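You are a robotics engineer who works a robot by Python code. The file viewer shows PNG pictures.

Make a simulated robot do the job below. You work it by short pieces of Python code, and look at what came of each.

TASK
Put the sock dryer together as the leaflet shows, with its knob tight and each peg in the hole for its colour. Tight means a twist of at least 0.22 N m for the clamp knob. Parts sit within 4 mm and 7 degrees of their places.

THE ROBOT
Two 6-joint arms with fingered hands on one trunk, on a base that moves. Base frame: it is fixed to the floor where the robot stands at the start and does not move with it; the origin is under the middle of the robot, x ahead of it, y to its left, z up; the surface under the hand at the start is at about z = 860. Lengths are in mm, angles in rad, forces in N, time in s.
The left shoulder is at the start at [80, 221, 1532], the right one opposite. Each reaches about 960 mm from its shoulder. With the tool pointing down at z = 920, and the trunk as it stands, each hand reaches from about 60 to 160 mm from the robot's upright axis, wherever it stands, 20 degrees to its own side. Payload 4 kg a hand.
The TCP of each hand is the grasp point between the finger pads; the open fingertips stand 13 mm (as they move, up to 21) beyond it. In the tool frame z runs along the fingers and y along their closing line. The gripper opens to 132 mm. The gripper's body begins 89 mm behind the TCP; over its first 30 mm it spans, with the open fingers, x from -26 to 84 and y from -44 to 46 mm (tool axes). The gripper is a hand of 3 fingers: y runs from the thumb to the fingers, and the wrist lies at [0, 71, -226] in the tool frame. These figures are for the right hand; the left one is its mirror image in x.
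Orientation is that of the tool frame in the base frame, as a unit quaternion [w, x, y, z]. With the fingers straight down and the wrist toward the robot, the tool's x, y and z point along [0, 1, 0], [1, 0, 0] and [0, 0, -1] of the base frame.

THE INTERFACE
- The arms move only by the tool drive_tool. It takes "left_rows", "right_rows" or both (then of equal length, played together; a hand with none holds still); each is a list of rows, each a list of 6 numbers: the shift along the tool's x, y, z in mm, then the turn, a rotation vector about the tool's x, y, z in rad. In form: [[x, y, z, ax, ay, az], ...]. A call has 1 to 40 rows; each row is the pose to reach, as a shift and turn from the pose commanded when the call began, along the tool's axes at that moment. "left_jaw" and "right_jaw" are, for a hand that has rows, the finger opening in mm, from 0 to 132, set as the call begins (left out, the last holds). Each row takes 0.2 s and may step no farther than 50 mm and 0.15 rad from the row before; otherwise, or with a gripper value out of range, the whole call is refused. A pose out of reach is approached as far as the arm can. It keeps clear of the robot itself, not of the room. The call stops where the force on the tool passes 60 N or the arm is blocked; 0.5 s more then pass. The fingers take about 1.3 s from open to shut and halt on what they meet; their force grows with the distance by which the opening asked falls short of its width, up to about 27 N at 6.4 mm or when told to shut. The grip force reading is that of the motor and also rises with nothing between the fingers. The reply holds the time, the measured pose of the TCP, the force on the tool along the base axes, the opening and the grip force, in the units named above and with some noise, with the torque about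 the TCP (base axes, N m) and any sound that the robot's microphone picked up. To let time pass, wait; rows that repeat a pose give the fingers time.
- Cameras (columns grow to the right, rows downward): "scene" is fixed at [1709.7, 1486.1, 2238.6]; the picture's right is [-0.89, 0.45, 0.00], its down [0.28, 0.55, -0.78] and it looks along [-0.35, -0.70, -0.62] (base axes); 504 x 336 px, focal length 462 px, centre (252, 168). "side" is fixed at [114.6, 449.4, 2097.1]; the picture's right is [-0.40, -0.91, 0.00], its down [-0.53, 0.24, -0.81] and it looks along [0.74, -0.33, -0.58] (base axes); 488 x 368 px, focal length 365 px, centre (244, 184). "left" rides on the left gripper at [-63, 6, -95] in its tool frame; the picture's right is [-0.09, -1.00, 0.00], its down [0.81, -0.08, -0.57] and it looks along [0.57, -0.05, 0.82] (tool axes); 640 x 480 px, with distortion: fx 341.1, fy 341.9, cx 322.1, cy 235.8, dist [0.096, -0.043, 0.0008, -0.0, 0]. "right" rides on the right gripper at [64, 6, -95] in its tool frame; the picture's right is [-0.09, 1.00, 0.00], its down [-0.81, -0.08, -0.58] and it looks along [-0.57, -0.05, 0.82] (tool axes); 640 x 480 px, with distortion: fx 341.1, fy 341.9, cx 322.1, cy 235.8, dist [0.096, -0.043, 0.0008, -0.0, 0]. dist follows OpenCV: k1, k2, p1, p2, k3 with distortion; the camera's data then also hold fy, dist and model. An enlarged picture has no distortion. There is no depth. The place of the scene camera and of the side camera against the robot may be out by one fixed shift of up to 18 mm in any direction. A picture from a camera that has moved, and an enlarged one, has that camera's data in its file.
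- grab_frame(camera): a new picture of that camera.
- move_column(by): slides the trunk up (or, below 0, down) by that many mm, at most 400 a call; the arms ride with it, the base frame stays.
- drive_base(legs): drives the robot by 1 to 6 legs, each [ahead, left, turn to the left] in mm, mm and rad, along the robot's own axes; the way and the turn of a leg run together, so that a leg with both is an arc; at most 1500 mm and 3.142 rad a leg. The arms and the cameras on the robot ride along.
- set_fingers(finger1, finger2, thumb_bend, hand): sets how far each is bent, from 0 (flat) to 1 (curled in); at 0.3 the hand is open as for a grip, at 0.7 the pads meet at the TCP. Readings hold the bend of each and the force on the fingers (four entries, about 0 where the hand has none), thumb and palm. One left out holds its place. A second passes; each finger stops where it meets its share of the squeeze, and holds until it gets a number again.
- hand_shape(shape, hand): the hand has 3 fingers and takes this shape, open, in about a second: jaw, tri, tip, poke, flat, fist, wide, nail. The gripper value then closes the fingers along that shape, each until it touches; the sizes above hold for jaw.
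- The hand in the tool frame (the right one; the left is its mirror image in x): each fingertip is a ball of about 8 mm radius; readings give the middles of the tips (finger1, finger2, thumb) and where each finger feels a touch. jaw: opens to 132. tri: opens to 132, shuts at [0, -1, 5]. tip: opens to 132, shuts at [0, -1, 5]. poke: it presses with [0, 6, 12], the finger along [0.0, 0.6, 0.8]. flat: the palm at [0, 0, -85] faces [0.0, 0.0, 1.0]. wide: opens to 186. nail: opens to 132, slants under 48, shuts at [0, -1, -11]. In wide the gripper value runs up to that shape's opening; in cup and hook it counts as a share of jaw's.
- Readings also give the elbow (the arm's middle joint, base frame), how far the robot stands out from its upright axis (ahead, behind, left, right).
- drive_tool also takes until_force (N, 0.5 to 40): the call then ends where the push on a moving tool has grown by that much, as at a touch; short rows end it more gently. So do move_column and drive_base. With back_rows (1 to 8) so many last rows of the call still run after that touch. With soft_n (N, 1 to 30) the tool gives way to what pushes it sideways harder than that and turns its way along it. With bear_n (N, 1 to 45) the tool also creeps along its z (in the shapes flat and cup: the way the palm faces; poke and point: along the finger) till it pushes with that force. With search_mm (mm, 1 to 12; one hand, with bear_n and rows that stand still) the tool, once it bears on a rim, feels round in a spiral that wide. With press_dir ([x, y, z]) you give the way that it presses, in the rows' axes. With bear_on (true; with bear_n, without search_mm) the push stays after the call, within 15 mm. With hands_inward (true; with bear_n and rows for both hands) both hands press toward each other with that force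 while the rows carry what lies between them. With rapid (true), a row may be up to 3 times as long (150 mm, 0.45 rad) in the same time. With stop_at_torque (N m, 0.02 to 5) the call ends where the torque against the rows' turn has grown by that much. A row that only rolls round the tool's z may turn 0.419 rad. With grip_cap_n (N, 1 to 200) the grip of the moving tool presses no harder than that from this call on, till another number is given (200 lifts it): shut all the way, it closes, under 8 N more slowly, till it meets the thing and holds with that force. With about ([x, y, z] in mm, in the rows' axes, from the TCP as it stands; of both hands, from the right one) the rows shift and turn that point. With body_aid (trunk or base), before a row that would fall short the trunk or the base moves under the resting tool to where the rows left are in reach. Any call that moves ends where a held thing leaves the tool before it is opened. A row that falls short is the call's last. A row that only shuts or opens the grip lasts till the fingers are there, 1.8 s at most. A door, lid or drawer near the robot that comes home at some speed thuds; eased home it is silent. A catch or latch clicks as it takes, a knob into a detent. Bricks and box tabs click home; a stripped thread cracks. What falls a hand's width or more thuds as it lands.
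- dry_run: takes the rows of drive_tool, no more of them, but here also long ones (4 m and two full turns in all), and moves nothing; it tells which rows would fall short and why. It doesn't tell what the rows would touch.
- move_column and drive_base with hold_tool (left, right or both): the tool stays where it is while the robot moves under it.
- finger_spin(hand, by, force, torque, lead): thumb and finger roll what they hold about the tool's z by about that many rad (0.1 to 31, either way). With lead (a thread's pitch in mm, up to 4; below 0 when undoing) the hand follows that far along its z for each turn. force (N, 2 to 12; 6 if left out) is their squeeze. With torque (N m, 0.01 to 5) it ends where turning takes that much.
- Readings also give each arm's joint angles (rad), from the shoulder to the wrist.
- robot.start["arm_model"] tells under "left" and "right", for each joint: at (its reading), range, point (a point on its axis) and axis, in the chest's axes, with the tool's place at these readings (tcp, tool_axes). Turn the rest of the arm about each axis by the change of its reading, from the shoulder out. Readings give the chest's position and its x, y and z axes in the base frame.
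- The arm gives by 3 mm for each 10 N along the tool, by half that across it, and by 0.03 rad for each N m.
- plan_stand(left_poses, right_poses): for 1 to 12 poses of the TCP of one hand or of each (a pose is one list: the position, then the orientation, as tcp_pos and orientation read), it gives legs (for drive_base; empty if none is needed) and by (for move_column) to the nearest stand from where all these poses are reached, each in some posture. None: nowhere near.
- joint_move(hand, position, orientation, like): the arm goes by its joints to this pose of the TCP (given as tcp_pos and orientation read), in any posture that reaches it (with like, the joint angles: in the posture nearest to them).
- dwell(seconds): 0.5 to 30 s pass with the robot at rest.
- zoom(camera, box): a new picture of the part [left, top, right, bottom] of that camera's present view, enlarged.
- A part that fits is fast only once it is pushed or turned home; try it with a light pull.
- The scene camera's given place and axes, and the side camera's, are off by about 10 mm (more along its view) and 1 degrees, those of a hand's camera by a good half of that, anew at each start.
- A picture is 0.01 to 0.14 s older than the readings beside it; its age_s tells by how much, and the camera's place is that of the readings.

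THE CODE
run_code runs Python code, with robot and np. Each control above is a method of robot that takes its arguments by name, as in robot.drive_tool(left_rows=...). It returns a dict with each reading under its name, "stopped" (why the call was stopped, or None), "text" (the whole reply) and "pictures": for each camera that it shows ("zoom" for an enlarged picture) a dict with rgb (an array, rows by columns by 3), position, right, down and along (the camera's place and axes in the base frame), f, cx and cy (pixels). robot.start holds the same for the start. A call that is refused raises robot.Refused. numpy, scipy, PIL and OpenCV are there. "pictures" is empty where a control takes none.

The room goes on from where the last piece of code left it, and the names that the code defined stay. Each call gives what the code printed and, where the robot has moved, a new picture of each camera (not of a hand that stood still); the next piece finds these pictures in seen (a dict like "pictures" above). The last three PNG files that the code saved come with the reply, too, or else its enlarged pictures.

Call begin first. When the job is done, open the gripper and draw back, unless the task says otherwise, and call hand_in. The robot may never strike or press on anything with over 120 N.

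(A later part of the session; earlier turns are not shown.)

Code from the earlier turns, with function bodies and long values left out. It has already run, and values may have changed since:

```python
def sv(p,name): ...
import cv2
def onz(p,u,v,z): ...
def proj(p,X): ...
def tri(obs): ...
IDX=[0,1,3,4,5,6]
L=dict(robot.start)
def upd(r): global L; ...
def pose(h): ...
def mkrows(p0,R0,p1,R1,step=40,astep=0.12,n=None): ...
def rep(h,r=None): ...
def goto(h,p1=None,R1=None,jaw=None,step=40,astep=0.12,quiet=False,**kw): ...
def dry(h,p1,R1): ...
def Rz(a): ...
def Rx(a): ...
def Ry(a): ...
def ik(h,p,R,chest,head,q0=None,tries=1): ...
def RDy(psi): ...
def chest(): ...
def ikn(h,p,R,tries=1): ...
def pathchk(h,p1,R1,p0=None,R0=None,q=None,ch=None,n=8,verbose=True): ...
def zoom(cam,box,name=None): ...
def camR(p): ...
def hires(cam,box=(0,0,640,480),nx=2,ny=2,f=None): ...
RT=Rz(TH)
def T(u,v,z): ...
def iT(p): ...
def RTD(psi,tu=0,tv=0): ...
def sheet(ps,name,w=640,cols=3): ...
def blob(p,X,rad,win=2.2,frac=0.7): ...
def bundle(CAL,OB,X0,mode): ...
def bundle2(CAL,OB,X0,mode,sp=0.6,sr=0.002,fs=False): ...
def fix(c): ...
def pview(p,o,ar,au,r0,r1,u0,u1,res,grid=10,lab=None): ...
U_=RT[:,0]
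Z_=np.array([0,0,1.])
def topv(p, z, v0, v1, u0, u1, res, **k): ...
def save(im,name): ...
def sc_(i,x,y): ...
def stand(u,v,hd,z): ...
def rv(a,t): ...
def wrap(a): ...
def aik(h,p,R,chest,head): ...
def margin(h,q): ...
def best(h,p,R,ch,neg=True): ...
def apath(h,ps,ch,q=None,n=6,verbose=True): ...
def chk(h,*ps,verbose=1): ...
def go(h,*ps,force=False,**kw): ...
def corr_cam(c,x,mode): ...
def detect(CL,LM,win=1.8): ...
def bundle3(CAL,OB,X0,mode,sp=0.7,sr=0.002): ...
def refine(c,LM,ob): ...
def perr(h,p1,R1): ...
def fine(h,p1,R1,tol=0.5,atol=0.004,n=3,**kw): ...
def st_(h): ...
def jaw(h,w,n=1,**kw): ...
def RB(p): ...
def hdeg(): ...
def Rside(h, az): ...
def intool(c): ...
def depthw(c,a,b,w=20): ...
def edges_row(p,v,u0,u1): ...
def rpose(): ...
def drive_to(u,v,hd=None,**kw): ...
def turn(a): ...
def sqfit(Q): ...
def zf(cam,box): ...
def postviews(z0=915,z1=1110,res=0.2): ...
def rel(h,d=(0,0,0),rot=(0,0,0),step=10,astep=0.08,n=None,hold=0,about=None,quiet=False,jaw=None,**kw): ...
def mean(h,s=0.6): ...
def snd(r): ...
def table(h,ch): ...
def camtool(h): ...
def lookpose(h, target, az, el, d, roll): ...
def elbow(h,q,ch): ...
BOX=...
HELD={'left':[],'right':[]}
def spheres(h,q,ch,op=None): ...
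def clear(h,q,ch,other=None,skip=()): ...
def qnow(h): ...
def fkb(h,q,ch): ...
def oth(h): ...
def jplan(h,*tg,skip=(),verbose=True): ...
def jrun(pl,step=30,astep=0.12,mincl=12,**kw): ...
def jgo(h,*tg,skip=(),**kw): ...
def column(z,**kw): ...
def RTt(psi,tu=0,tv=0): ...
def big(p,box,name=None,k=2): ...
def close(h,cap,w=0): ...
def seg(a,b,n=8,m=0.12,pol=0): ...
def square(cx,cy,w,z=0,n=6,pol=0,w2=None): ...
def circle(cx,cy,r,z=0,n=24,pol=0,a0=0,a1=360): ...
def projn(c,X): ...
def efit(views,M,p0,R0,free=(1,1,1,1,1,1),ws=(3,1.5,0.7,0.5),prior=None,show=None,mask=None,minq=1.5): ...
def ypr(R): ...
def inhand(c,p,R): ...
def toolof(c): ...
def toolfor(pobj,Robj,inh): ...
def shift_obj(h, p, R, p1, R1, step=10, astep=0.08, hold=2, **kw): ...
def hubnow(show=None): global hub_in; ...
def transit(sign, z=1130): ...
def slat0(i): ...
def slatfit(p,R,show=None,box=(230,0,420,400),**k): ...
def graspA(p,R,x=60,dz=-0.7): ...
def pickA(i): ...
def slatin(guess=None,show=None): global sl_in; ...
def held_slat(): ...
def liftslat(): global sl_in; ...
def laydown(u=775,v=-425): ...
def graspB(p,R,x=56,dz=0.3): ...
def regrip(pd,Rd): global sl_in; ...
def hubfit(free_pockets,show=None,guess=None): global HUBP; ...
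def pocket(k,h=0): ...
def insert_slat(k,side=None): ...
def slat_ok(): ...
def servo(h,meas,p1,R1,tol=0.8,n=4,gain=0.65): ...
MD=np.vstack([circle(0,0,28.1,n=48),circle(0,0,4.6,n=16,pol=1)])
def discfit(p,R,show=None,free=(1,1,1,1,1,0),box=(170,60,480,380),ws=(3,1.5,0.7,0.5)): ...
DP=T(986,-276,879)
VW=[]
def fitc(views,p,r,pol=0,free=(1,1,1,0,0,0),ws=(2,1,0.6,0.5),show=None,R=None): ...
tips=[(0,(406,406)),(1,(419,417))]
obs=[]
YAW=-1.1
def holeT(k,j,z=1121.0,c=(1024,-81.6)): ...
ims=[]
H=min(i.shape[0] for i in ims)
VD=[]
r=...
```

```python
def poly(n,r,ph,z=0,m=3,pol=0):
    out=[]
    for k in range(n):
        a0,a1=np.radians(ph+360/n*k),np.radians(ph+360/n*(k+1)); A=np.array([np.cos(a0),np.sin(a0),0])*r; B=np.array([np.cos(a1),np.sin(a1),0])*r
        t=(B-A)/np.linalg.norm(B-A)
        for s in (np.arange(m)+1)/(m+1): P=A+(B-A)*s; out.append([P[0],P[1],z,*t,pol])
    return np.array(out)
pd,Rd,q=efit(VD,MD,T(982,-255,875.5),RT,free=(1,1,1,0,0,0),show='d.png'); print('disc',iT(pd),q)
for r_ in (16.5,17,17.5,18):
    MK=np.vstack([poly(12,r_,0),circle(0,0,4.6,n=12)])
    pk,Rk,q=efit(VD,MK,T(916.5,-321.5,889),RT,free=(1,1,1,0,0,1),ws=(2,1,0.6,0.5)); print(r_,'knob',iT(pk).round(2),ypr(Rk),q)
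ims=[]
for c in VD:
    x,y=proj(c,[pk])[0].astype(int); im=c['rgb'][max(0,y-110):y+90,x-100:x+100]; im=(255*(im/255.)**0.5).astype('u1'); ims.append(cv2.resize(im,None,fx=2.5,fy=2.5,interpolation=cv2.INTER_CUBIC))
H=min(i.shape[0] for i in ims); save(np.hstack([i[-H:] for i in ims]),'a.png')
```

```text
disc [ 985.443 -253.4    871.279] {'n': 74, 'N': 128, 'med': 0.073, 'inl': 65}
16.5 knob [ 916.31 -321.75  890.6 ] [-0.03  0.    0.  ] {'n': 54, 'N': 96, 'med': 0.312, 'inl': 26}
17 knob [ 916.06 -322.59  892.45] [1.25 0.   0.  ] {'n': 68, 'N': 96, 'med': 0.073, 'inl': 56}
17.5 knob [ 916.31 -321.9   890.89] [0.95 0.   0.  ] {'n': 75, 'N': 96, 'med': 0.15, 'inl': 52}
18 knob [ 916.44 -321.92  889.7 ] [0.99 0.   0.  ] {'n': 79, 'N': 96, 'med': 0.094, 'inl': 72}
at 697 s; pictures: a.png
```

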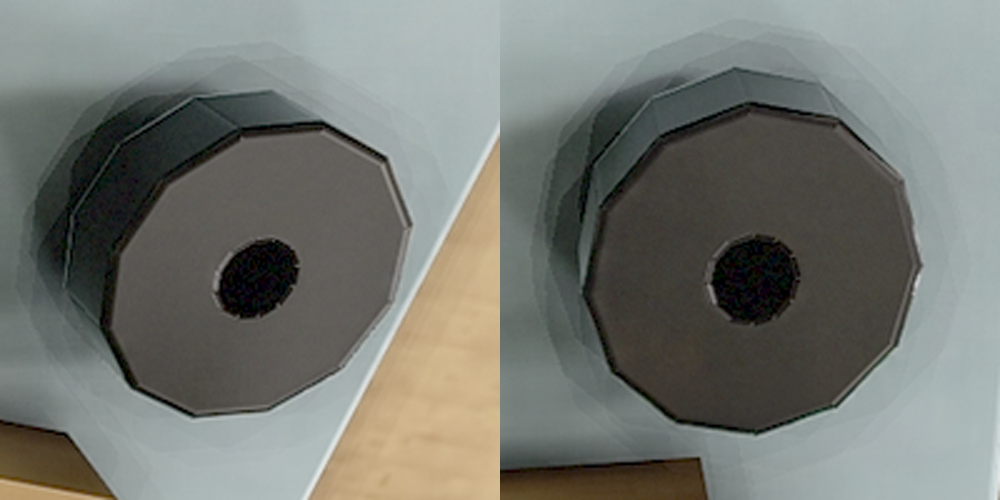

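```python
PV=[-341,-401,-461,-521,-581,-641]
for i,v in enumerate(PV):
    BOX[f'pN{i}']=[952,970,v-9,v+9,870,941]; BOX[f'pF{i}']=[1012,1030,v-9,v+9,870,941]
BOX['rackN']=[946,976,-657,-326,866,891]; BOX['rackF']=[1006,1036,-657,-326,866,891]
BOX['knob']=[898,935,-340,-303,866,891]; BOX['disc']=[957,1014,-282,-225,860,875]
BOX['table']=[575,1125,-693,155,0,864]; BOX['mat']=[600,1047,-690,-291,860,869]
BOX['S-v']=[1008,1034,-244,-96,1106,1124]
DP=T(985,-253.6,875)
for psi in (-168,-160,-150,-140,-130):
    m,q=best('left',DP,RTD(psi),chest()); m2,q2=best('left',DP+Z_*20,RTD(psi),chest()); print(psi,round(m,2),q[IDX].round(2),clear('left',q,chest(),skip=('table','disc','mat')),round(m2,2),clear('left',q2,chest(),skip=('table','disc')))
pl=jplan('left',(T(905,-275,945),RTD(-130)),(T(925,-255,905),RTD(-155)),(T(985,-253.6,897),RTD(-155)))
```

```text
-168 0.24 [-0.37  0.59  0.54  0.37 -1.73  0.52] (14.0, 'knob3') 0.17 (17.0, 'mat0')
-160 0.29 [-0.36  0.55  0.61  0.43 -1.71  0.64] (5.0, 'knob3') 0.2 (14.0, 'mat0')
-150 0.33 [-0.34  0.5   0.69  0.51 -1.68  0.79] (-5.0, 'knob3') 0.25 (10.0, 'knob3')
-140 0.38 [-0.32  0.45  0.77  0.58 -1.63  0.93] (-12.0, 'knob3') 0.31 (7.0, 'knob3')
-130 0.44 [-0.31  0.41  0.84  0.64 -1.56  1.08] (-11.0, 'knob3') 0.38 (6.0, 'pN03')
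unreachable [ 925. -255.  905.]
at 697 s; pictures: none, as the robot has not moved
```

```python
u0,v0,h0=rpose()
for z in (1572,1555,1540):
    ch=stand(u0,v0,h0,z); print('trunk',z)
    for P_,psi in [(T(920,-300,960),-120),(T(945,-265,935),-145),(T(965,-255,915),-160),(T(985,-253.6,897),-168),(DP,-168),(T(916.4,-321.9,903),-90)]:
        m,q=best('left',P_,RTD(psi),ch); print('  ',iT(P_).round(),psi,round(m,2),None if q is None else (q[IDX].round(2),clear('left',q,ch,skip=('table','disc','mat'))))
```

```text
trunk 1572
   [ 920. -300.  960.] -120 0.29 (array([-0.19,  0.46,  1.02,  0.66, -1.71,  1.25]), (37.0, 'pN00'))
   [ 945. -265.  935.] -145 0.2 (array([-0.29,  0.52,  0.84,  0.55, -1.81,  0.91]), (30.0, 'knob0'))
   [ 965. -255.  915.] -160 0.17 (array([-0.34,  0.55,  0.74,  0.44, -1.84,  0.68]), (19.0, 'knob0'))
   [ 985. -254.  897.] -168 0.17 (array([-0.37,  0.52,  0.72,  0.38, -1.84,  0.57]), (18.0, 'S-v9'))
   [ 985. -254.  875.] -168 0.22 (array([-0.37,  0.59,  0.52,  0.37, -1.72,  0.52]), (14.0, 'knob3'))
   [ 916. -322.  903.] -90 0.67 (array([-0.14,  0.38,  0.97,  0.72, -1.32,  1.53]), (10.0, 'rackN0'))
trunk 1555
   [ 920. -300.  960.] -120 0.25 (array([-0.19,  0.45,  1.09,  0.67, -1.76,  1.29]), (37.0, 'pN00'))
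   [ 945. -265.  935.] -145 0.14 (array([-0.29,  0.5 ,  0.92,  0.56, -1.86,  0.94]), (30.0, 'knob0'))
   [ 965. -255.  915.] -160 0.11 (array([-0.34,  0.52,  0.84,  0.45, -1.9 ,  0.72]), (19.0, 'knob0'))
   [ 985. -254.  897.] -168 0.1 (array([-0.37,  0.49,  0.83,  0.38, -1.91,  0.6 ]), (18.0, 'S-v9'))
   [ 985. -254.  875.] -168 0.19 (array([-0.37,  0.54,  0.68,  0.37, -1.82,  0.56]), (14.0, 'S-v14'))
   [ 916. -322.  903.] -90 0.64 (array([-0.14,  0.36,  1.05,  0.71, -1.36,  1.58]), (10.0, 'rackN0'))
trunk 1540
   [ 920. -300.  960.] -120 0.21 (array([-0.19,  0.44,  1.14,  0.67, -1.8 ,  1.32]), (37.0, 'pN00'))
   [ 945. -265.  935.] -145 0.1 (array([-0.29,  0.49,  0.99,  0.56, -1.91,  0.97]), (30.0, 'knob0'))
   [ 965. -255.  915.] -160 0.05 (array([-0.34,  0.5 ,  0.92,  0.46, -1.95,  0.74]), (19.0, 'knob0'))
   [ 985. -254.  897.] -168 0.04 (array([-0.37,  0.47,  0.91,  0.39, -1.96,  0.62]), (17.0, 'S-v14'))
   [ 985. -254.  875.] -168 0.13 (array([-0.37,  0.5 ,  0.78,  0.38, -1.88,  0.59]), (13.0, 'S-v14'))
   [ 916. -322.  903.] -90 0.61 (array([-0.14,  0.35,  1.11,  0.7 , -1.4 ,  1.61]), (10.0, 'rackN0'))
at 697 s; pictures: none, as the robot has not moved
```

```python
r=jgo('left',(T(920,-300,960),RTD(-120)),(T(945,-265,935),RTD(-145)),(T(965,-255,915),RTD(-160)),(T(985,-253.6,897),RTD(-168)),step=15,astep=0.08)
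if r is not None:
    upd(robot.dwell(seconds=0.6)); pd,Rd,G=discfit(pd,RT,show='d.png',box=(170,20,480,300),free=(1,1,1,0,0,0)); print(L['left_fingertips'])
    sv(zoom('side',[170,190,290,310]),'a.png')
```

```text
-> [-0.19  0.45  1.03  0.66 -1.72  1.25] clear (37.0, 'pN00') margin 0.29 zmin 960
  -> [-0.29  0.52  0.84  0.55 -1.81  0.91] clear (30.0, 'knob0') margin 0.2 zmin 935
  -> [-0.34  0.54  0.75  0.44 -1.84  0.68] clear (19.0, 'knob0') margin 0.17 zmin 915
  -> [-0.37  0.52  0.73  0.37 -1.84  0.57] clear (13.0, 'disc0') margin 0.16 zmin 897
left t 700.3 T [ 987.9 -257.4  896.9] F [-0.5  0.4  0. ] M [0.01 0.01 0.  ] open 74.2 grip 0.0 J [-0.37  0.48  0.79  0.38 -1.87  0.58] 
disc [ 985.92 -252.95  871.13] [0. 0.] {'n': 54, 'N': 64, 'med': 0.035, 'inl': 52} in hand [-5.17  0.7  23.37] [0.2 0.2]
[[-11.8, 45.4, 4.6], [12.4, 45.2, 4.8], [0.6, -47.6, 4.8]]
at 701 s; pictures: scene, left, side, d.png, a.png
```

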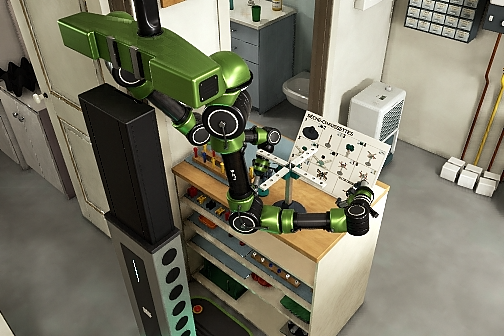

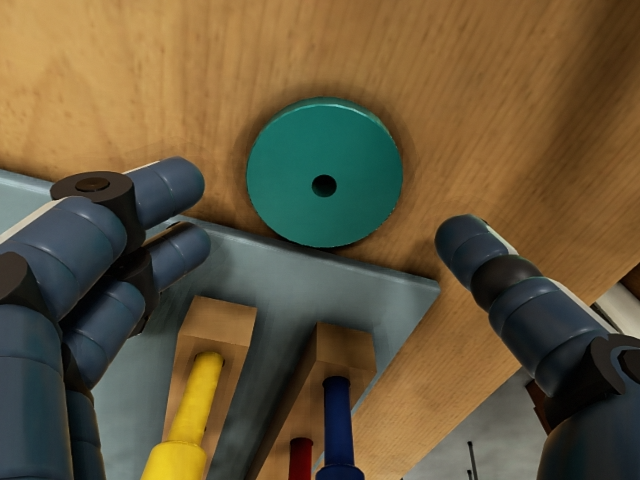

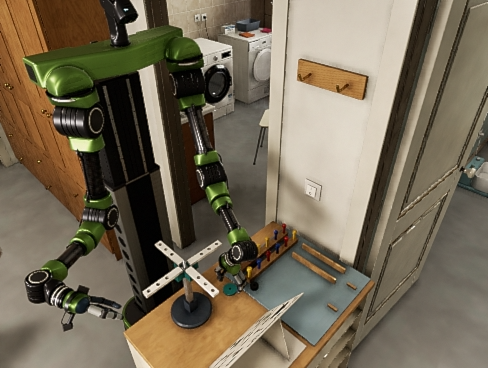

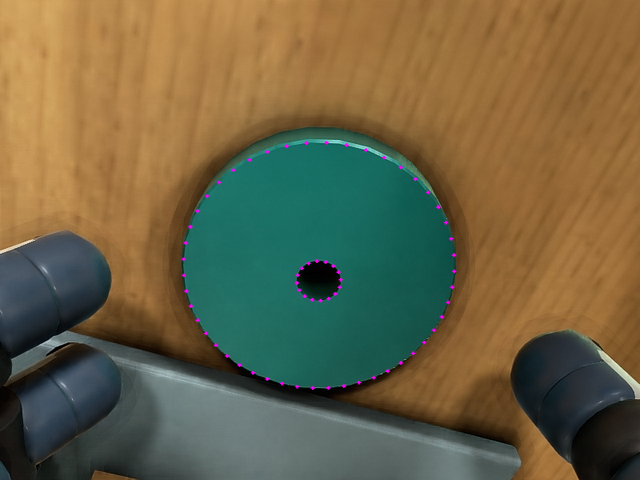

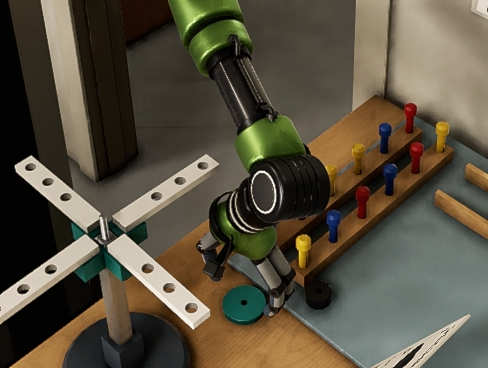

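```python
import os,glob
print(sorted(glob.glob('*zoom*.png'),key=os.path.getmtime)[-40:], os.getcwd())
a=zoom('left',[280,85,380,160]); b=zoom('left',[285,155,365,215]); save(np.hstack([a['rgb'],b['rgb']]),'a.png')
from PIL import Image
f=[x for x in glob.glob('**/799_zoom.png',recursive=True)+glob.glob('/tmp/**/799_zoom.png',recursive=True)]
print(f)
if f:
    im=np.array(Image.open(f[0]).convert('RGB')); save(np.hstack([cv2.resize(im[90:240,210:410],(640,480),interpolation=cv2.INTER_CUBIC),cv2.resize(im[195:315,230:390],(640,480),interpolation=cv2.INTER_CUBIC)]),'b.png')
```

```text
[] /workdir/runs/start0
['pics/799_zoom.png']
at 701 s; pictures: a.png, b.png
```

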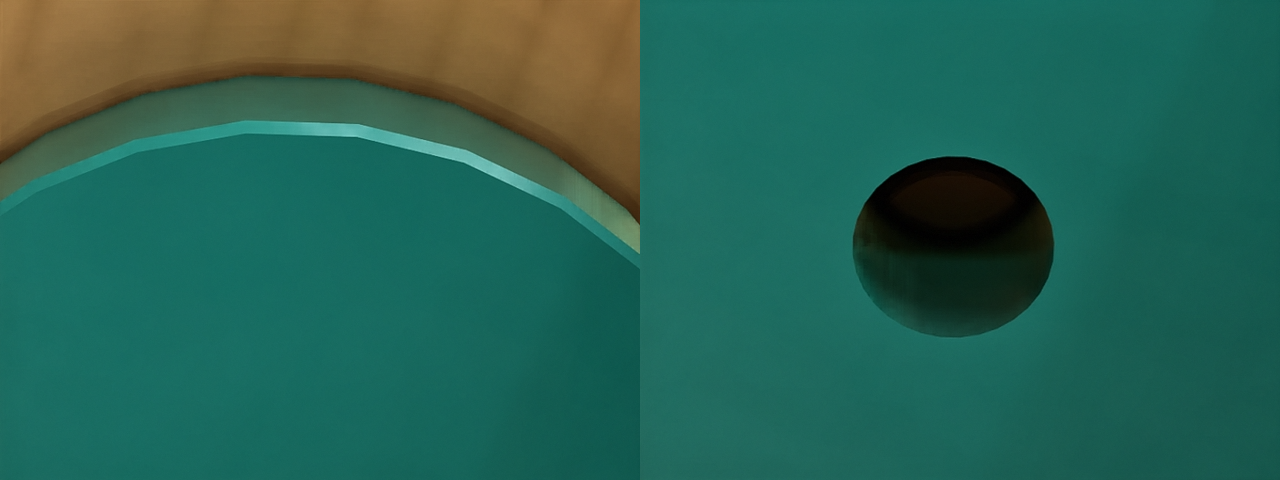

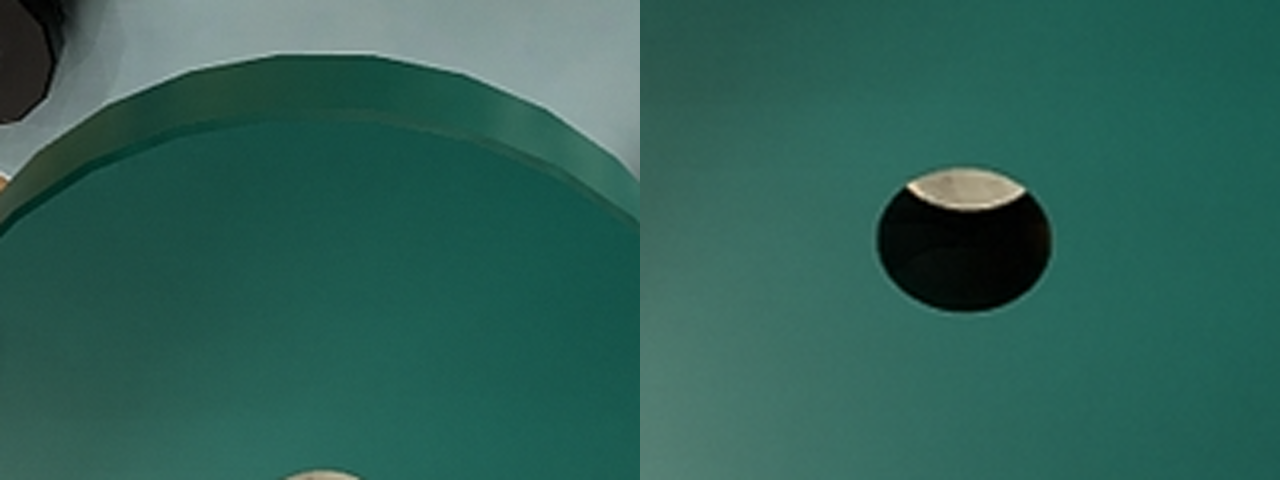

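```python
def center_on(h,pobj,G,want,**kw):
    ih=inhand(G,pobj,RT)[0]; pt,Rt=pose(h); d=Rt@np.array([ih[0]-want[0],ih[1]-want[1],0]); return iT(d)
d=center_on('left',pd,G,(0,-1.0)); print(d)
rel('left',(d[0],d[1],-8),step=5,hold=3,jaw=68)
upd(robot.dwell(seconds=0.6)); pd,Rd,G=discfit(pd,RT,box=(170,20,480,330),free=(1,1,1,0,0,0))
d=center_on('left',pd,G,(0,-1.0)); print(d)
rel('left',(d[0]*.7,d[1]*.7,-6),step=3,hold=3,until_force=3)
upd(robot.dwell(seconds=0.6)); pd,Rd,G=discfit(pd,RT,box=(170,20,480,330),free=(1,1,1,0,0,0),show='d.png')
```

```text
[-2.747  4.701 -0.014]
left t 701.9 T [ 982.6 -252.8  889.8] F [ 0.2 -0.6  1.2] M [ 0.01 -0.   -0.03] open 67.5 grip 0.1 J [-0.38  0.53  0.7   0.37 -1.82  0.57] 
disc [ 985.27 -252.08  871.96] [0. 0.] {'n': 54, 'N': 64, 'med': 0.076, 'inl': 49} in hand [-1.04 -2.32 15.  ] [0.2 0.1]
[ 1.076  1.298 -0.007]
left t 703.9 T [ 984.2 -247.7  882.9] F [-0.2  0.7 -0.4] M [-0.   -0.03 -0.01] open 67.4 grip 0.0 J [-0.38  0.54  0.65  0.37 -1.78  0.56] 
disc [ 985.67 -250.98  870.54] [0. 0.] {'n': 55, 'N': 64, 'med': 0.03, 'inl': 54} in hand [ 2.25 -0.22 10.08] [0.1 0.1]
at 705 s; pictures: scene, left, side, d.png
```

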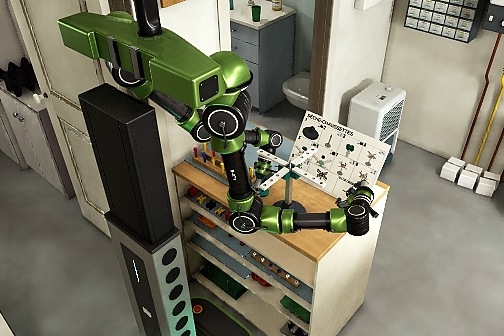

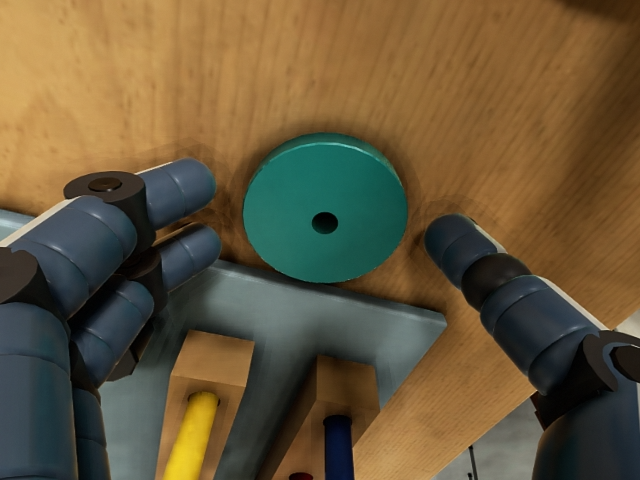

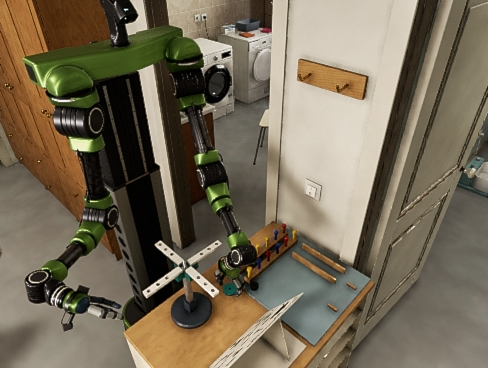

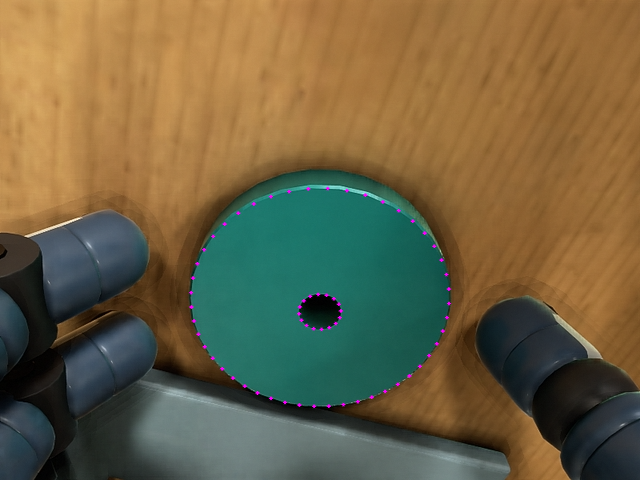

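```python
d=center_on('left',pd,G,(0,-1.0)); print(d)
rel('left',(d[0]*.6,d[1]*.6,-3),step=3,hold=3)
r=rel('left',(0,0,-10),step=1,until_force=2.5)
upd(robot.dwell(seconds=0.6)); st_('left'); print(L['left_finger forces'],L['left_fingertips']); pd,Rd,G=discfit(pd,RT,box=(170,60,480,380),free=(1,1,1,0,0,0),show='d.png')
```

```text
[-0.289 -2.36   0.01 ]
left t 705.6 T [ 983.1 -252.2  880.4] F [ 0.8 -0.1 -0.1] M [-0.02 -0.    0.03] open 67.4 grip 0.0 J [-0.38  0.55  0.65  0.37 -1.78  0.55] 
left t 708.0 T [ 984.2 -250.6  874.4] F [ 1.3 -0.4  1.4] M [-0.    0.02 -0.01] open 67.5 grip 0.1 J [-0.38  0.57  0.58  0.37 -1.74  0.54] stopped in row 9 (left hand): the force on the tool changed by as much as was asked; the commanded pose now lies on the row's line, as far along as the tool got
left t 708.5 T [ 984.8 -250.5  874.4] F [0.5 0.2 0.8] M [ 0.01 -0.   -0.01] open 67.6 grip 0.0 J [-0.38  0.57  0.58  0.37 -1.74  0.54] 
[0.2, 0.0, 0.0, 0.0, 0.0, 0.1] [[-11.6, 41.9, 4.9], [12.7, 42.3, 5.0], [0.8, -42.2, 3.8]]
disc [ 985.71 -251.63  871.07] [0. 0.] {'n': 55, 'N': 64, 'med': 0.026, 'inl': 54} in hand [ 0.83 -0.68  1.75] [0.1 0.2]
at 709 s; pictures: scene, left, side, d.png
```

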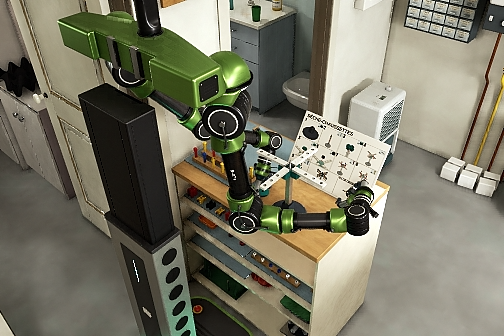

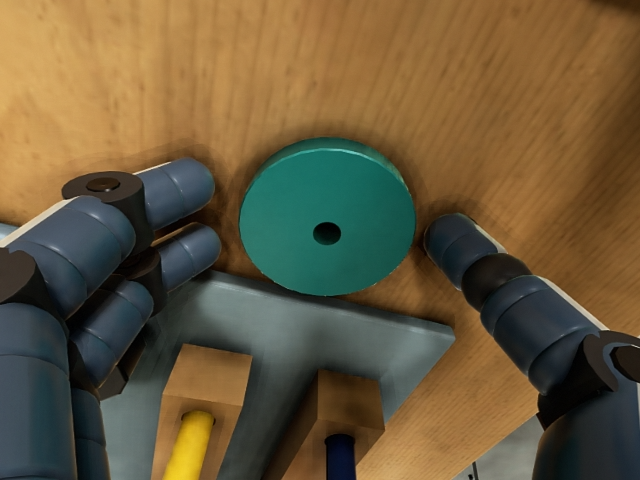

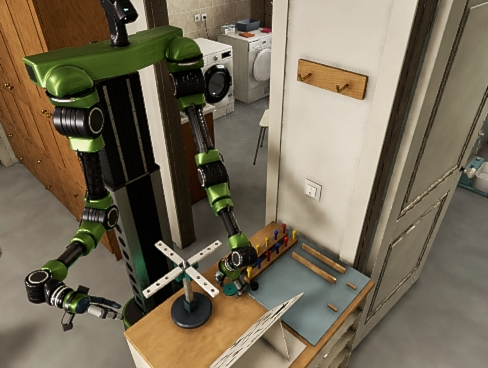

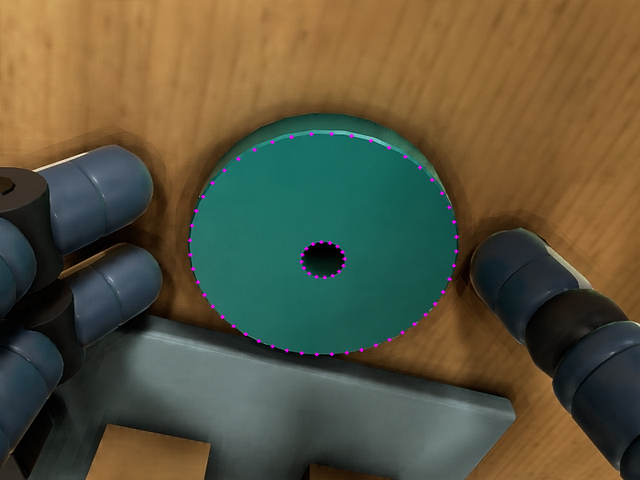

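```python
r=upd(robot.drive_tool(left_rows=[[0]*6]*4,bear_n=2.5)); st_('left')
r=upd(robot.drive_tool(left_rows=[[0]*6]*6,left_jaw=0,grip_cap_n=7,bear_n=2.5)); st_('left'); print(L['left_finger forces'],L['left_fingertips'],L.get('left_touch'))
r=upd(robot.dwell(seconds=0.8)); st_('left')
rel('left',(0,0,12),step=3,hold=2); print(L['left_finger forces'],L['left_fingertips'],L.get('left_touch'))
pd,Rd,G=discfit(pd+Z_*12,RT,show='d.png'); INH=inhand(G,pd,Rd)
```

```text
left t 709.9 T [ 984.3 -250.5  874.5] F [ 0.8 -0.5  4.6] M [-0.    0.15  0.05] open 67.7 grip 0.1 J [-0.38  0.57  0.58  0.37 -1.74  0.54] 
left t 711.6 T [ 983.1 -250.2  874.9] F [-0.1  0.6  1.8] M [-0.01  0.07  0.  ] open 51.7 grip 6.9 J [-0.38  0.56  0.59  0.37 -1.74  0.54] 
[4.5, 4.9, 0.1, 0.0, 6.8, 0.0] [[-11.9, 34.1, 4.6], [12.0, 35.4, 4.7], [0.1, -33.4, 3.9]] [[-10.1, 29.6, 7.2], [10.8, 30.8, 7.6], [1.1, -26.8, 4.6]]
left t 712.4 T [ 983.  -250.1  874.8] F [0.5 0.4 2.5] M [-0.02  0.06 -0.03] open 51.7 grip 6.3 J [-0.38  0.56  0.59  0.37 -1.74  0.54] 
left t 713.7 T [ 984.1 -249.7  886.5] F [-0.3 -0.6  0.2] M [ 0.   -0.02  0.01] open 51.7 grip 7.2 J [-0.38  0.52  0.7   0.37 -1.81  0.57] 
[3.2, 3.5, 0.1, 0.0, 6.8, 0.1] [[-11.9, 34.1, 4.6], [12.0, 35.4, 4.7], [0.1, -33.4, 3.9]] [[-10.0, 27.8, 4.2], [10.6, 28.6, 4.7], [0.6, -27.3, 4.1]]
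disc [ 983.41 -253.56  883.3 ] [-0.53 -0.29] {'n': 47, 'N': 64, 'med': 0.025, 'inl': 46} in hand [1.48 2.32 1.32] [0.3 0.7]
at 714 s; pictures: scene, left, side, d.png
```

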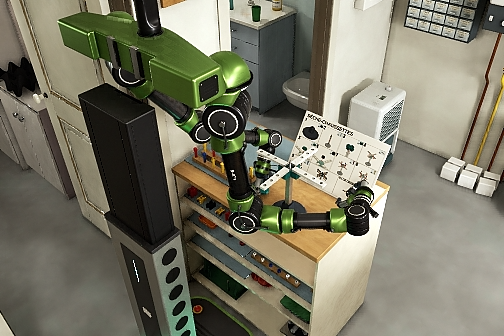

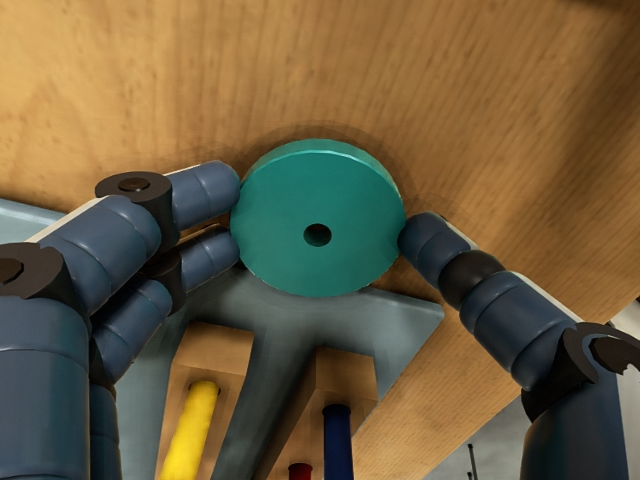

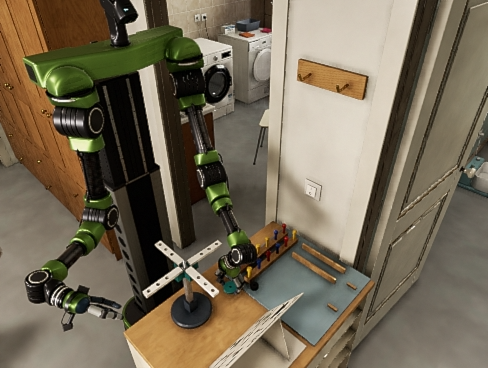

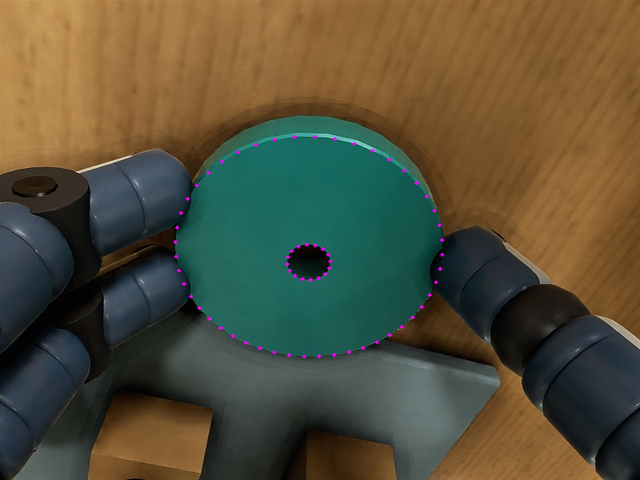

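```python
BOX.pop('disc'); HELD['left']=[((20,0,5),9),((-20,0,5),9)]
KN=T(916.4,-321.9,889.7)
R90=RTD(-90); pk_=KN-R90@np.array([INH[0][0],INH[0][1],0])+Z_*26
r=jgo('left',(T(972,-252,908),RTD(-163)),(T(935,-268,917),RTD(-135)),(T(916,-300,917),RTD(-100)),(pk_,R90),step=8,astep=0.06,mincl=8)
upd(robot.dwell(seconds=0.5)); pt,Rt=pose('left'); pd,Rd,G=discfit(pt+Rt@INH[0],Rt@INH[1],show='d.png'); INH=inhand(G,pd,Rd); print(L['left_touch'],L['left_opening'])
```

```text
-> [-0.35  0.54  0.73  0.42 -1.84  0.64] clear (8.0, 'table12') margin 0.17 zmin 886
  -> [-0.26  0.54  0.75  0.6  -1.67  0.99] clear (11.0, 'knob0') margin 0.33 zmin 908
  -> [-0.18  0.42  0.95  0.71 -1.42  1.44] clear (10.0, 'knob0') margin 0.59 zmin 915
  -> [-0.14  0.37  1.03  0.71 -1.35  1.57] clear (11.0, 'knob11') margin 0.66 zmin 916
left t 719.5 T [ 915.4 -321.1  915.4] F [ 0.4 -0.4  0.7] M [0.   0.03 0.  ] open 51.7 grip 7.0 J [-0.14  0.35  1.06  0.72 -1.36  1.57] 
disc [ 917.76 -323.18  911.78] [ 0.25 -0.69] {'n': 53, 'N': 64, 'med': 0.025, 'inl': 52} in hand [1.55 2.34 1.47] [0.3 0.4]
[[-10.6, 27.7, 5.0], [11.1, 28.9, 5.1], [0.8, -26.9, 3.6]] 51.7
at 720 s; pictures: scene, left, side, d.png
```

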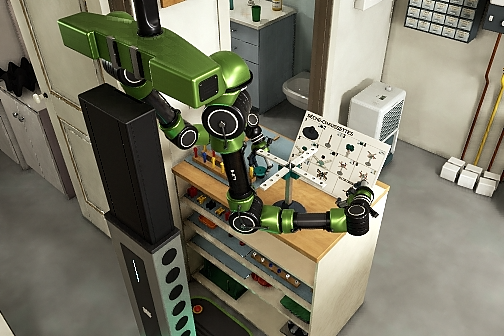

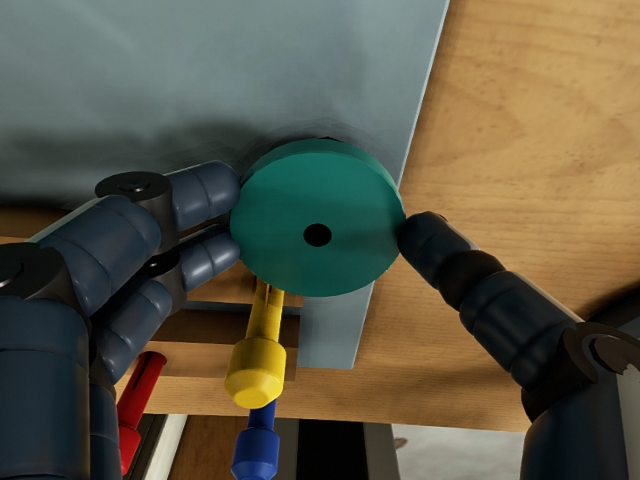

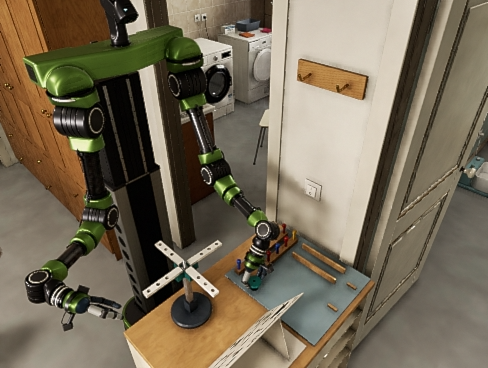

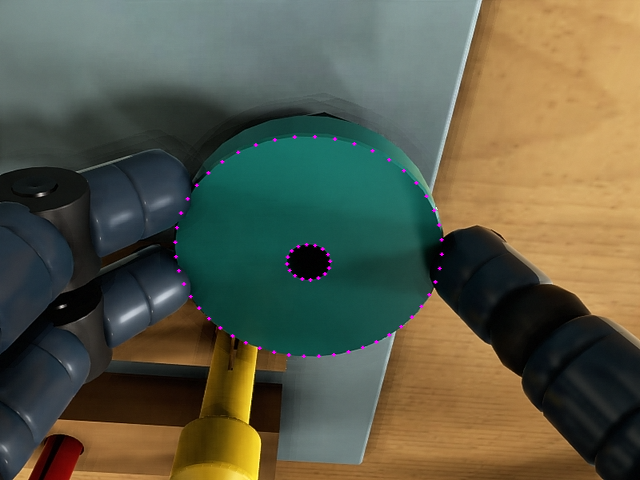

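```python
rel('left',(-3,1.5,-6),step=3,hold=2)
r=rel('left',(0,0,-12),step=1,until_force=2.0)
upd(robot.dwell(seconds=0.5)); st_('left'); pt,Rt=pose('left'); pd,Rd,G=discfit(pt+Rt@INH[0],Rt@INH[1])
if r['stopped']:
    jaw('left',64,n=3)
    pd,Rd,G=discfit(pd,Rd)
    d=center_on('left',pd,G,(0.5,1.5)); ih=inhand(G,pd,Rd)[0]; dz=-(ih[2]+1.8); print(d,dz)
    rel('left',(d[0]*.7,d[1]*.7,dz),step=2,hold=3); upd(robot.dwell(seconds=0.5))
    pd,Rd,G=discfit(pd,Rd,show='d.png')
```

```text
left t 721.1 T [ 912.8 -319.9  909.3] F [ 0.7 -0.7 -1. ] M [ 0.02 -0.02 -0.04] open 51.7 grip 6.9 J [-0.14  0.37  1.01  0.72 -1.34  1.55] 
left t 723.3 T [ 912.6 -319.9  903.4] F [-0.3 -0.1  1.2] M [-0.01 -0.02 -0.02] open 52.0 grip 7.1 J [-0.14  0.38  0.99  0.72 -1.33  1.54] stopped in row 8 (left hand): the force on the tool changed by as much as was asked; the commanded pose now lies on the row's line, as far along as the tool got
left t 723.9 T [ 912.7 -319.9  903.4] F [ 0.6 -0.4  0.8] M [ 0.01 -0.    0.03] open 52.0 grip 7.4 J [-0.14  0.38  0.99  0.72 -1.33  1.54] 
disc [ 914.38 -322.22  900.53] [ 0.15 -0.75] {'n': 52, 'N': 64, 'med': 0.022, 'inl': 52} in hand [1.54 2.39 1.33] [0.3 0.5]
left t 725.3 T [ 912.7 -319.9  903.3] F [-0.2  0.1  0.2] M [ 0.02 -0.01  0.01] open 63.3 grip 0.0 J [-0.14  0.38  0.99  0.72 -1.33  1.54] 
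disc [ 914.29 -322.06  900.57] [0.18 0.04] {'n': 59, 'N': 64, 'med': 0.03, 'inl': 56} in hand [1.46 2.25 1.19] [ 0.3 -0.3]
[ 0.956 -0.753 -0.001] -2.987329010535302
left t 726.4 T [ 913.2 -320.1  899.4] F [-0.8 -0.1 -0.5] M [ 0.01 -0.    0.  ] open 63.3 grip 0.1 J [-0.14  0.38  0.98  0.72 -1.32  1.53] 
disc [ 914.45 -321.83  900.24] [0.08 0.13] {'n': 60, 'N': 64, 'med': 0.026, 'inl': 58} in hand [ 0.22  1.62 -2.34] [ 0.3 -0.4]
at 727 s; pictures: scene, left, side, d.png
```

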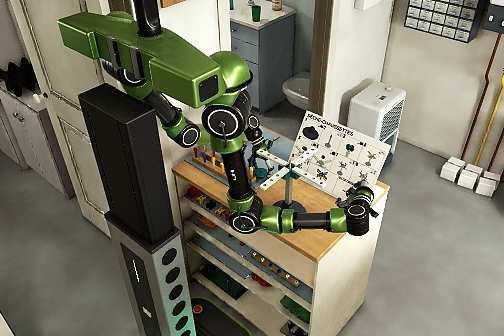

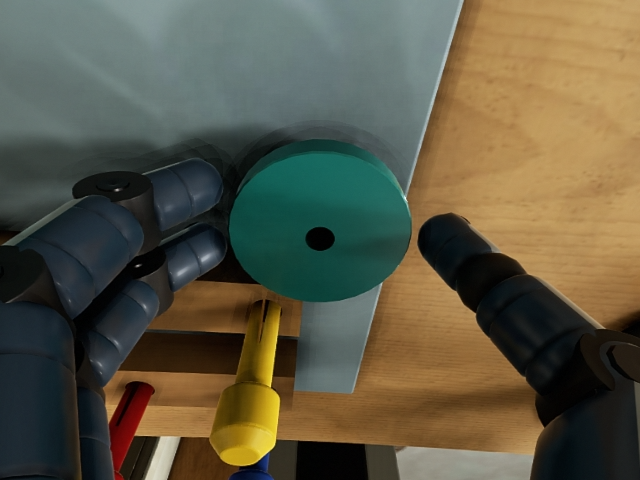

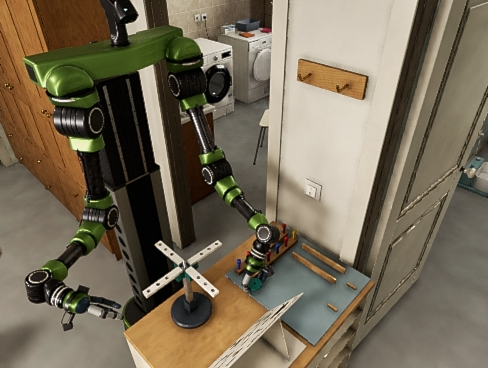

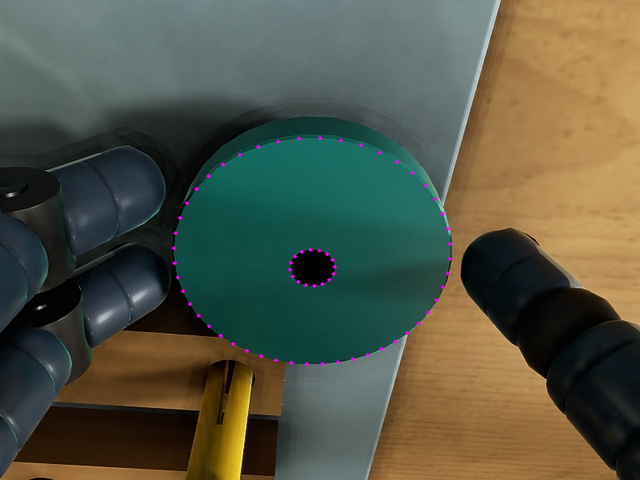

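```python
close('left',8)
rel('left',(-4,0,20),step=4,hold=2); print(L['left_touch'],L['left_finger forces'])
pd,Rd,G=discfit(pd+Z_*20-U_*4,Rd,show='d.png'); INH=inhand(G,pd,Rd)
rel('left',(-10,-10,50),step=10,hold=2); upd(robot.dwell(seconds=2)); print(L['left_touch'],L['left_finger forces'],L['left_opening'])
pt,Rt=pose('left'); pd,Rd,G=discfit(pt+Rt@INH[0],Rt@INH[1],show='d.png'); INH=inhand(G,pd,Rd)
```

```text
left t 728.9 T [ 913.1 -320.2  899.3] F [-0.6  0.2 -0.5] M [ 0.    0.03 -0.02] open 51.7 grip 7.8 J [-0.14  0.38  0.98  0.72 -1.32  1.53] 
 tips [[-11.8, 33.5, 5.0], [12.0, 33.9, 5.4], [0.3, -33.5, 4.4]] touch [[-9.8, 28.1, 5.8], [11.8, 28.4, 5.6], [1.8, -28.5, 3.8]] ff [3.5, 4.0, 0.0, 0.1, 7.5, 0.0]
left t 730.8 T [ 910.3 -320.6  921. ] F [-0.  -0.1 -0.2] M [ 0.01 -0.02  0.  ] open 51.7 grip 8.0 J [-0.14  0.37  1.05  0.71 -1.37  1.58] 
[[-9.9, 27.7, 5.2], [11.3, 28.4, 5.0], [0.8, -27.6, 3.8]] [3.5, 4.0, 0.0, 0.0, 7.5, 0.0]
disc [ 911.66 -322.33  920.94] [-0.02 -0.45] {'n': 56, 'N': 64, 'med': 0.028, 'inl': 55} in hand [ 0.54  1.77 -2.45] [0.1 0.2]
left t 732.4 T [ 899.3 -329.8  969.9] F [ 0.2 -0.1 -0.1] M [-0.05  0.01  0.02] open 51.7 grip 7.9 J [-0.12  0.37  1.2   0.7  -1.5   1.66] 
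[[-10.0, 27.6, 4.0], [11.7, 27.7, 5.0], [0.9, -27.3, 3.8]] [3.6, 4.0, 0.1, 0.1, 7.5, 0.0] 51.7
disc [ 901.03 -331.11  971.02] [-0.12 -0.43] {'n': 55, 'N': 64, 'med': 0.028, 'inl': 52} in hand [ 0.61  1.77 -2.35] [0.  0.1]
at 734 s; pictures: scene, left, side, d.png
```

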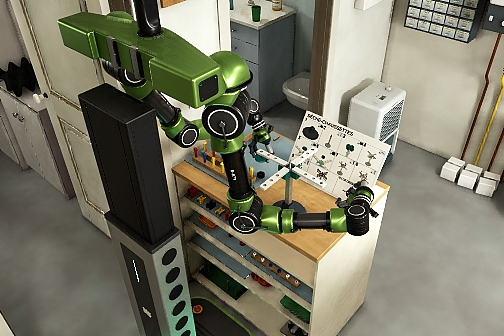

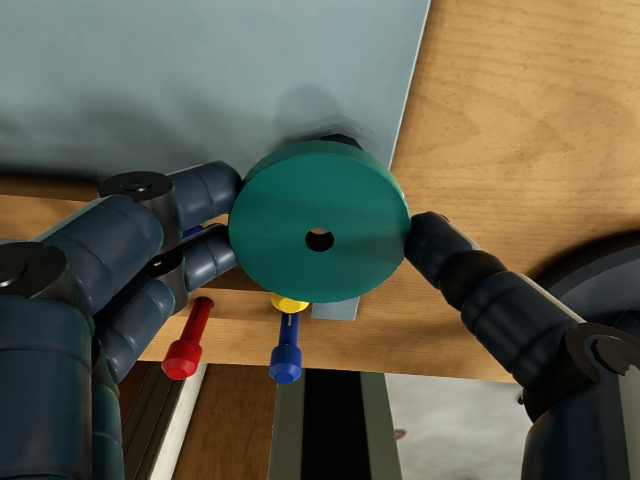

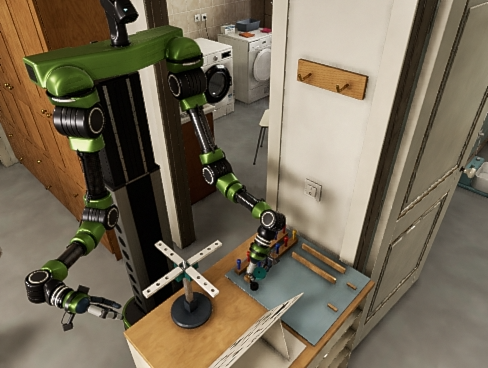

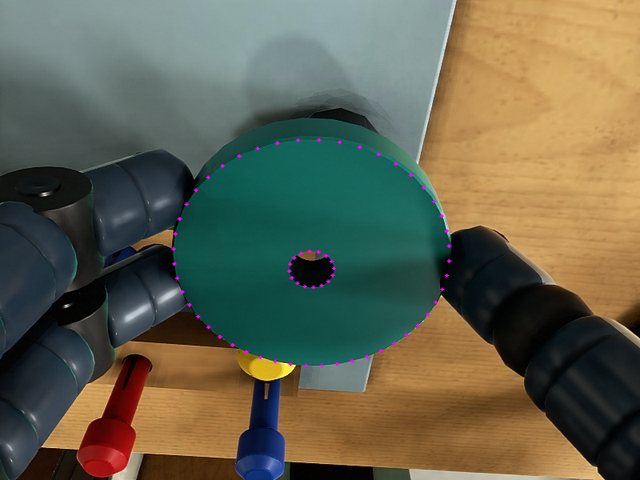

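```python
for u,v in [(u0,v0),(1530,-245),(1570,-260)]:
    ch=stand(u,v,h0,1586); print(u,v,clear('right',qnow('right'),ch))
    for psi in (-60,-70,-80,-90):
        o=[]
        for z in (1130,1175):
            m,q=best('left',T(1024,-82,z),RTD(psi),ch); o.append((round(float(m),2),q[IDX].round(2).tolist()))
        print('  ',psi,o)
```

```text
1490.8088953032666 -240.90889913959995 (66.0, 'S+v1')
   -60 [(0.15, [-0.74, 0.31, 1.71, 0.21, -1.35, 2.85]), (0.12, [-0.74, 0.36, 1.78, 0.2, -1.46, 2.88])]
   -70 [(0.33, [-0.71, 0.32, 1.69, 0.33, -1.39, 2.68]), (0.29, [-0.71, 0.37, 1.76, 0.32, -1.5, 2.71])]
   -80 [(0.5, [-0.69, 0.34, 1.66, 0.44, -1.45, 2.51]), (0.45, [-0.69, 0.38, 1.73, 0.43, -1.55, 2.56])]
   -90 [(0.49, [-0.67, 0.36, 1.63, 0.53, -1.52, 2.35]), (0.39, [-0.67, 0.41, 1.7, 0.53, -1.62, 2.4])]
1530 -245 (77.0, 'S+v1')
   -60 [(0.2, [-0.69, 0.39, 1.58, 0.24, -1.32, 2.8]), (0.17, [-0.69, 0.43, 1.66, 0.23, -1.43, 2.83])]
   -70 [(0.38, [-0.67, 0.41, 1.56, 0.36, -1.36, 2.62]), (0.34, [-0.67, 0.45, 1.63, 0.35, -1.47, 2.66])]
   -80 [(0.55, [-0.65, 0.43, 1.53, 0.46, -1.42, 2.45]), (0.48, [-0.65, 0.47, 1.6, 0.46, -1.53, 2.5])]
   -90 [(0.51, [-0.63, 0.45, 1.49, 0.55, -1.5, 2.29]), (0.41, [-0.63, 0.49, 1.57, 0.55, -1.59, 2.35])]
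1570 -260 (81.0, 'S+v2')
   -60 [(0.24, [-0.67, 0.5, 1.41, 0.26, -1.26, 2.76]), (0.21, [-0.67, 0.54, 1.49, 0.25, -1.37, 2.79])]
   -70 [(0.43, [-0.65, 0.52, 1.38, 0.38, -1.31, 2.58]), (0.38, [-0.65, 0.55, 1.46, 0.37, -1.41, 2.62])]
   -80 [(0.6, [-0.63, 0.54, 1.35, 0.48, -1.37, 2.4]), (0.54, [-0.63, 0.57, 1.43, 0.47, -1.47, 2.45])]
   -90 [(0.56, [-0.61, 0.56, 1.3, 0.56, -1.44, 2.23]), (0.47, [-0.61, 0.6, 1.38, 0.56, -1.54, 2.29])]
at 734 s; pictures: none, as the robot has not moved
```

```python
R85=RTD(-85)
r=jgo('left',(T(880,-390,1030),R85),(T(890,-390,1160),R85),step=14,astep=0.06)
if r is not None:
    column(1585); upd(robot.dwell(seconds=1)); print(L['left_touch'],L['left_finger forces'],L['left_opening'])
    pt,Rt=pose('left'); pd,Rd,G=discfit(pt+Rt@INH[0],Rt@INH[1],show='d.png'); INH=inhand(G,pd,Rd)
```

```text
-> [-0.    0.4   1.31  0.7  -1.63  1.73] clear (32.0, 'pN011') margin 0.38 zmin 970
  -> [-0.    0.45  1.62  0.74 -1.9   1.97] clear (90.0, 'pN111') margin 0.11 zmin 1030
left t 738.3 T [ 888.9 -390.5 1160.7] F [ 0.7 -0.8 -1.1] M [-0.01 -0.02  0.01] open 51.7 grip 8.2 J [ 0.    0.44  1.65  0.75 -1.91  1.99] 
chest 1583.5 None
[[-9.9, 28.0, 4.5], [10.8, 27.1, 5.4], [1.5, -28.0, 4.3]] [3.5, 4.0, 0.0, 0.0, 7.5, 0.0] 51.7
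disc [ 891.06 -392.2  1174.52] [ 0.63 -0.21] {'n': 49, 'N': 64, 'med': 0.038, 'inl': 43} in hand [ 0.49  1.79 -2.56] [0.3 0.3]
at 740 s; pictures: scene, right, left, side, d.png
```

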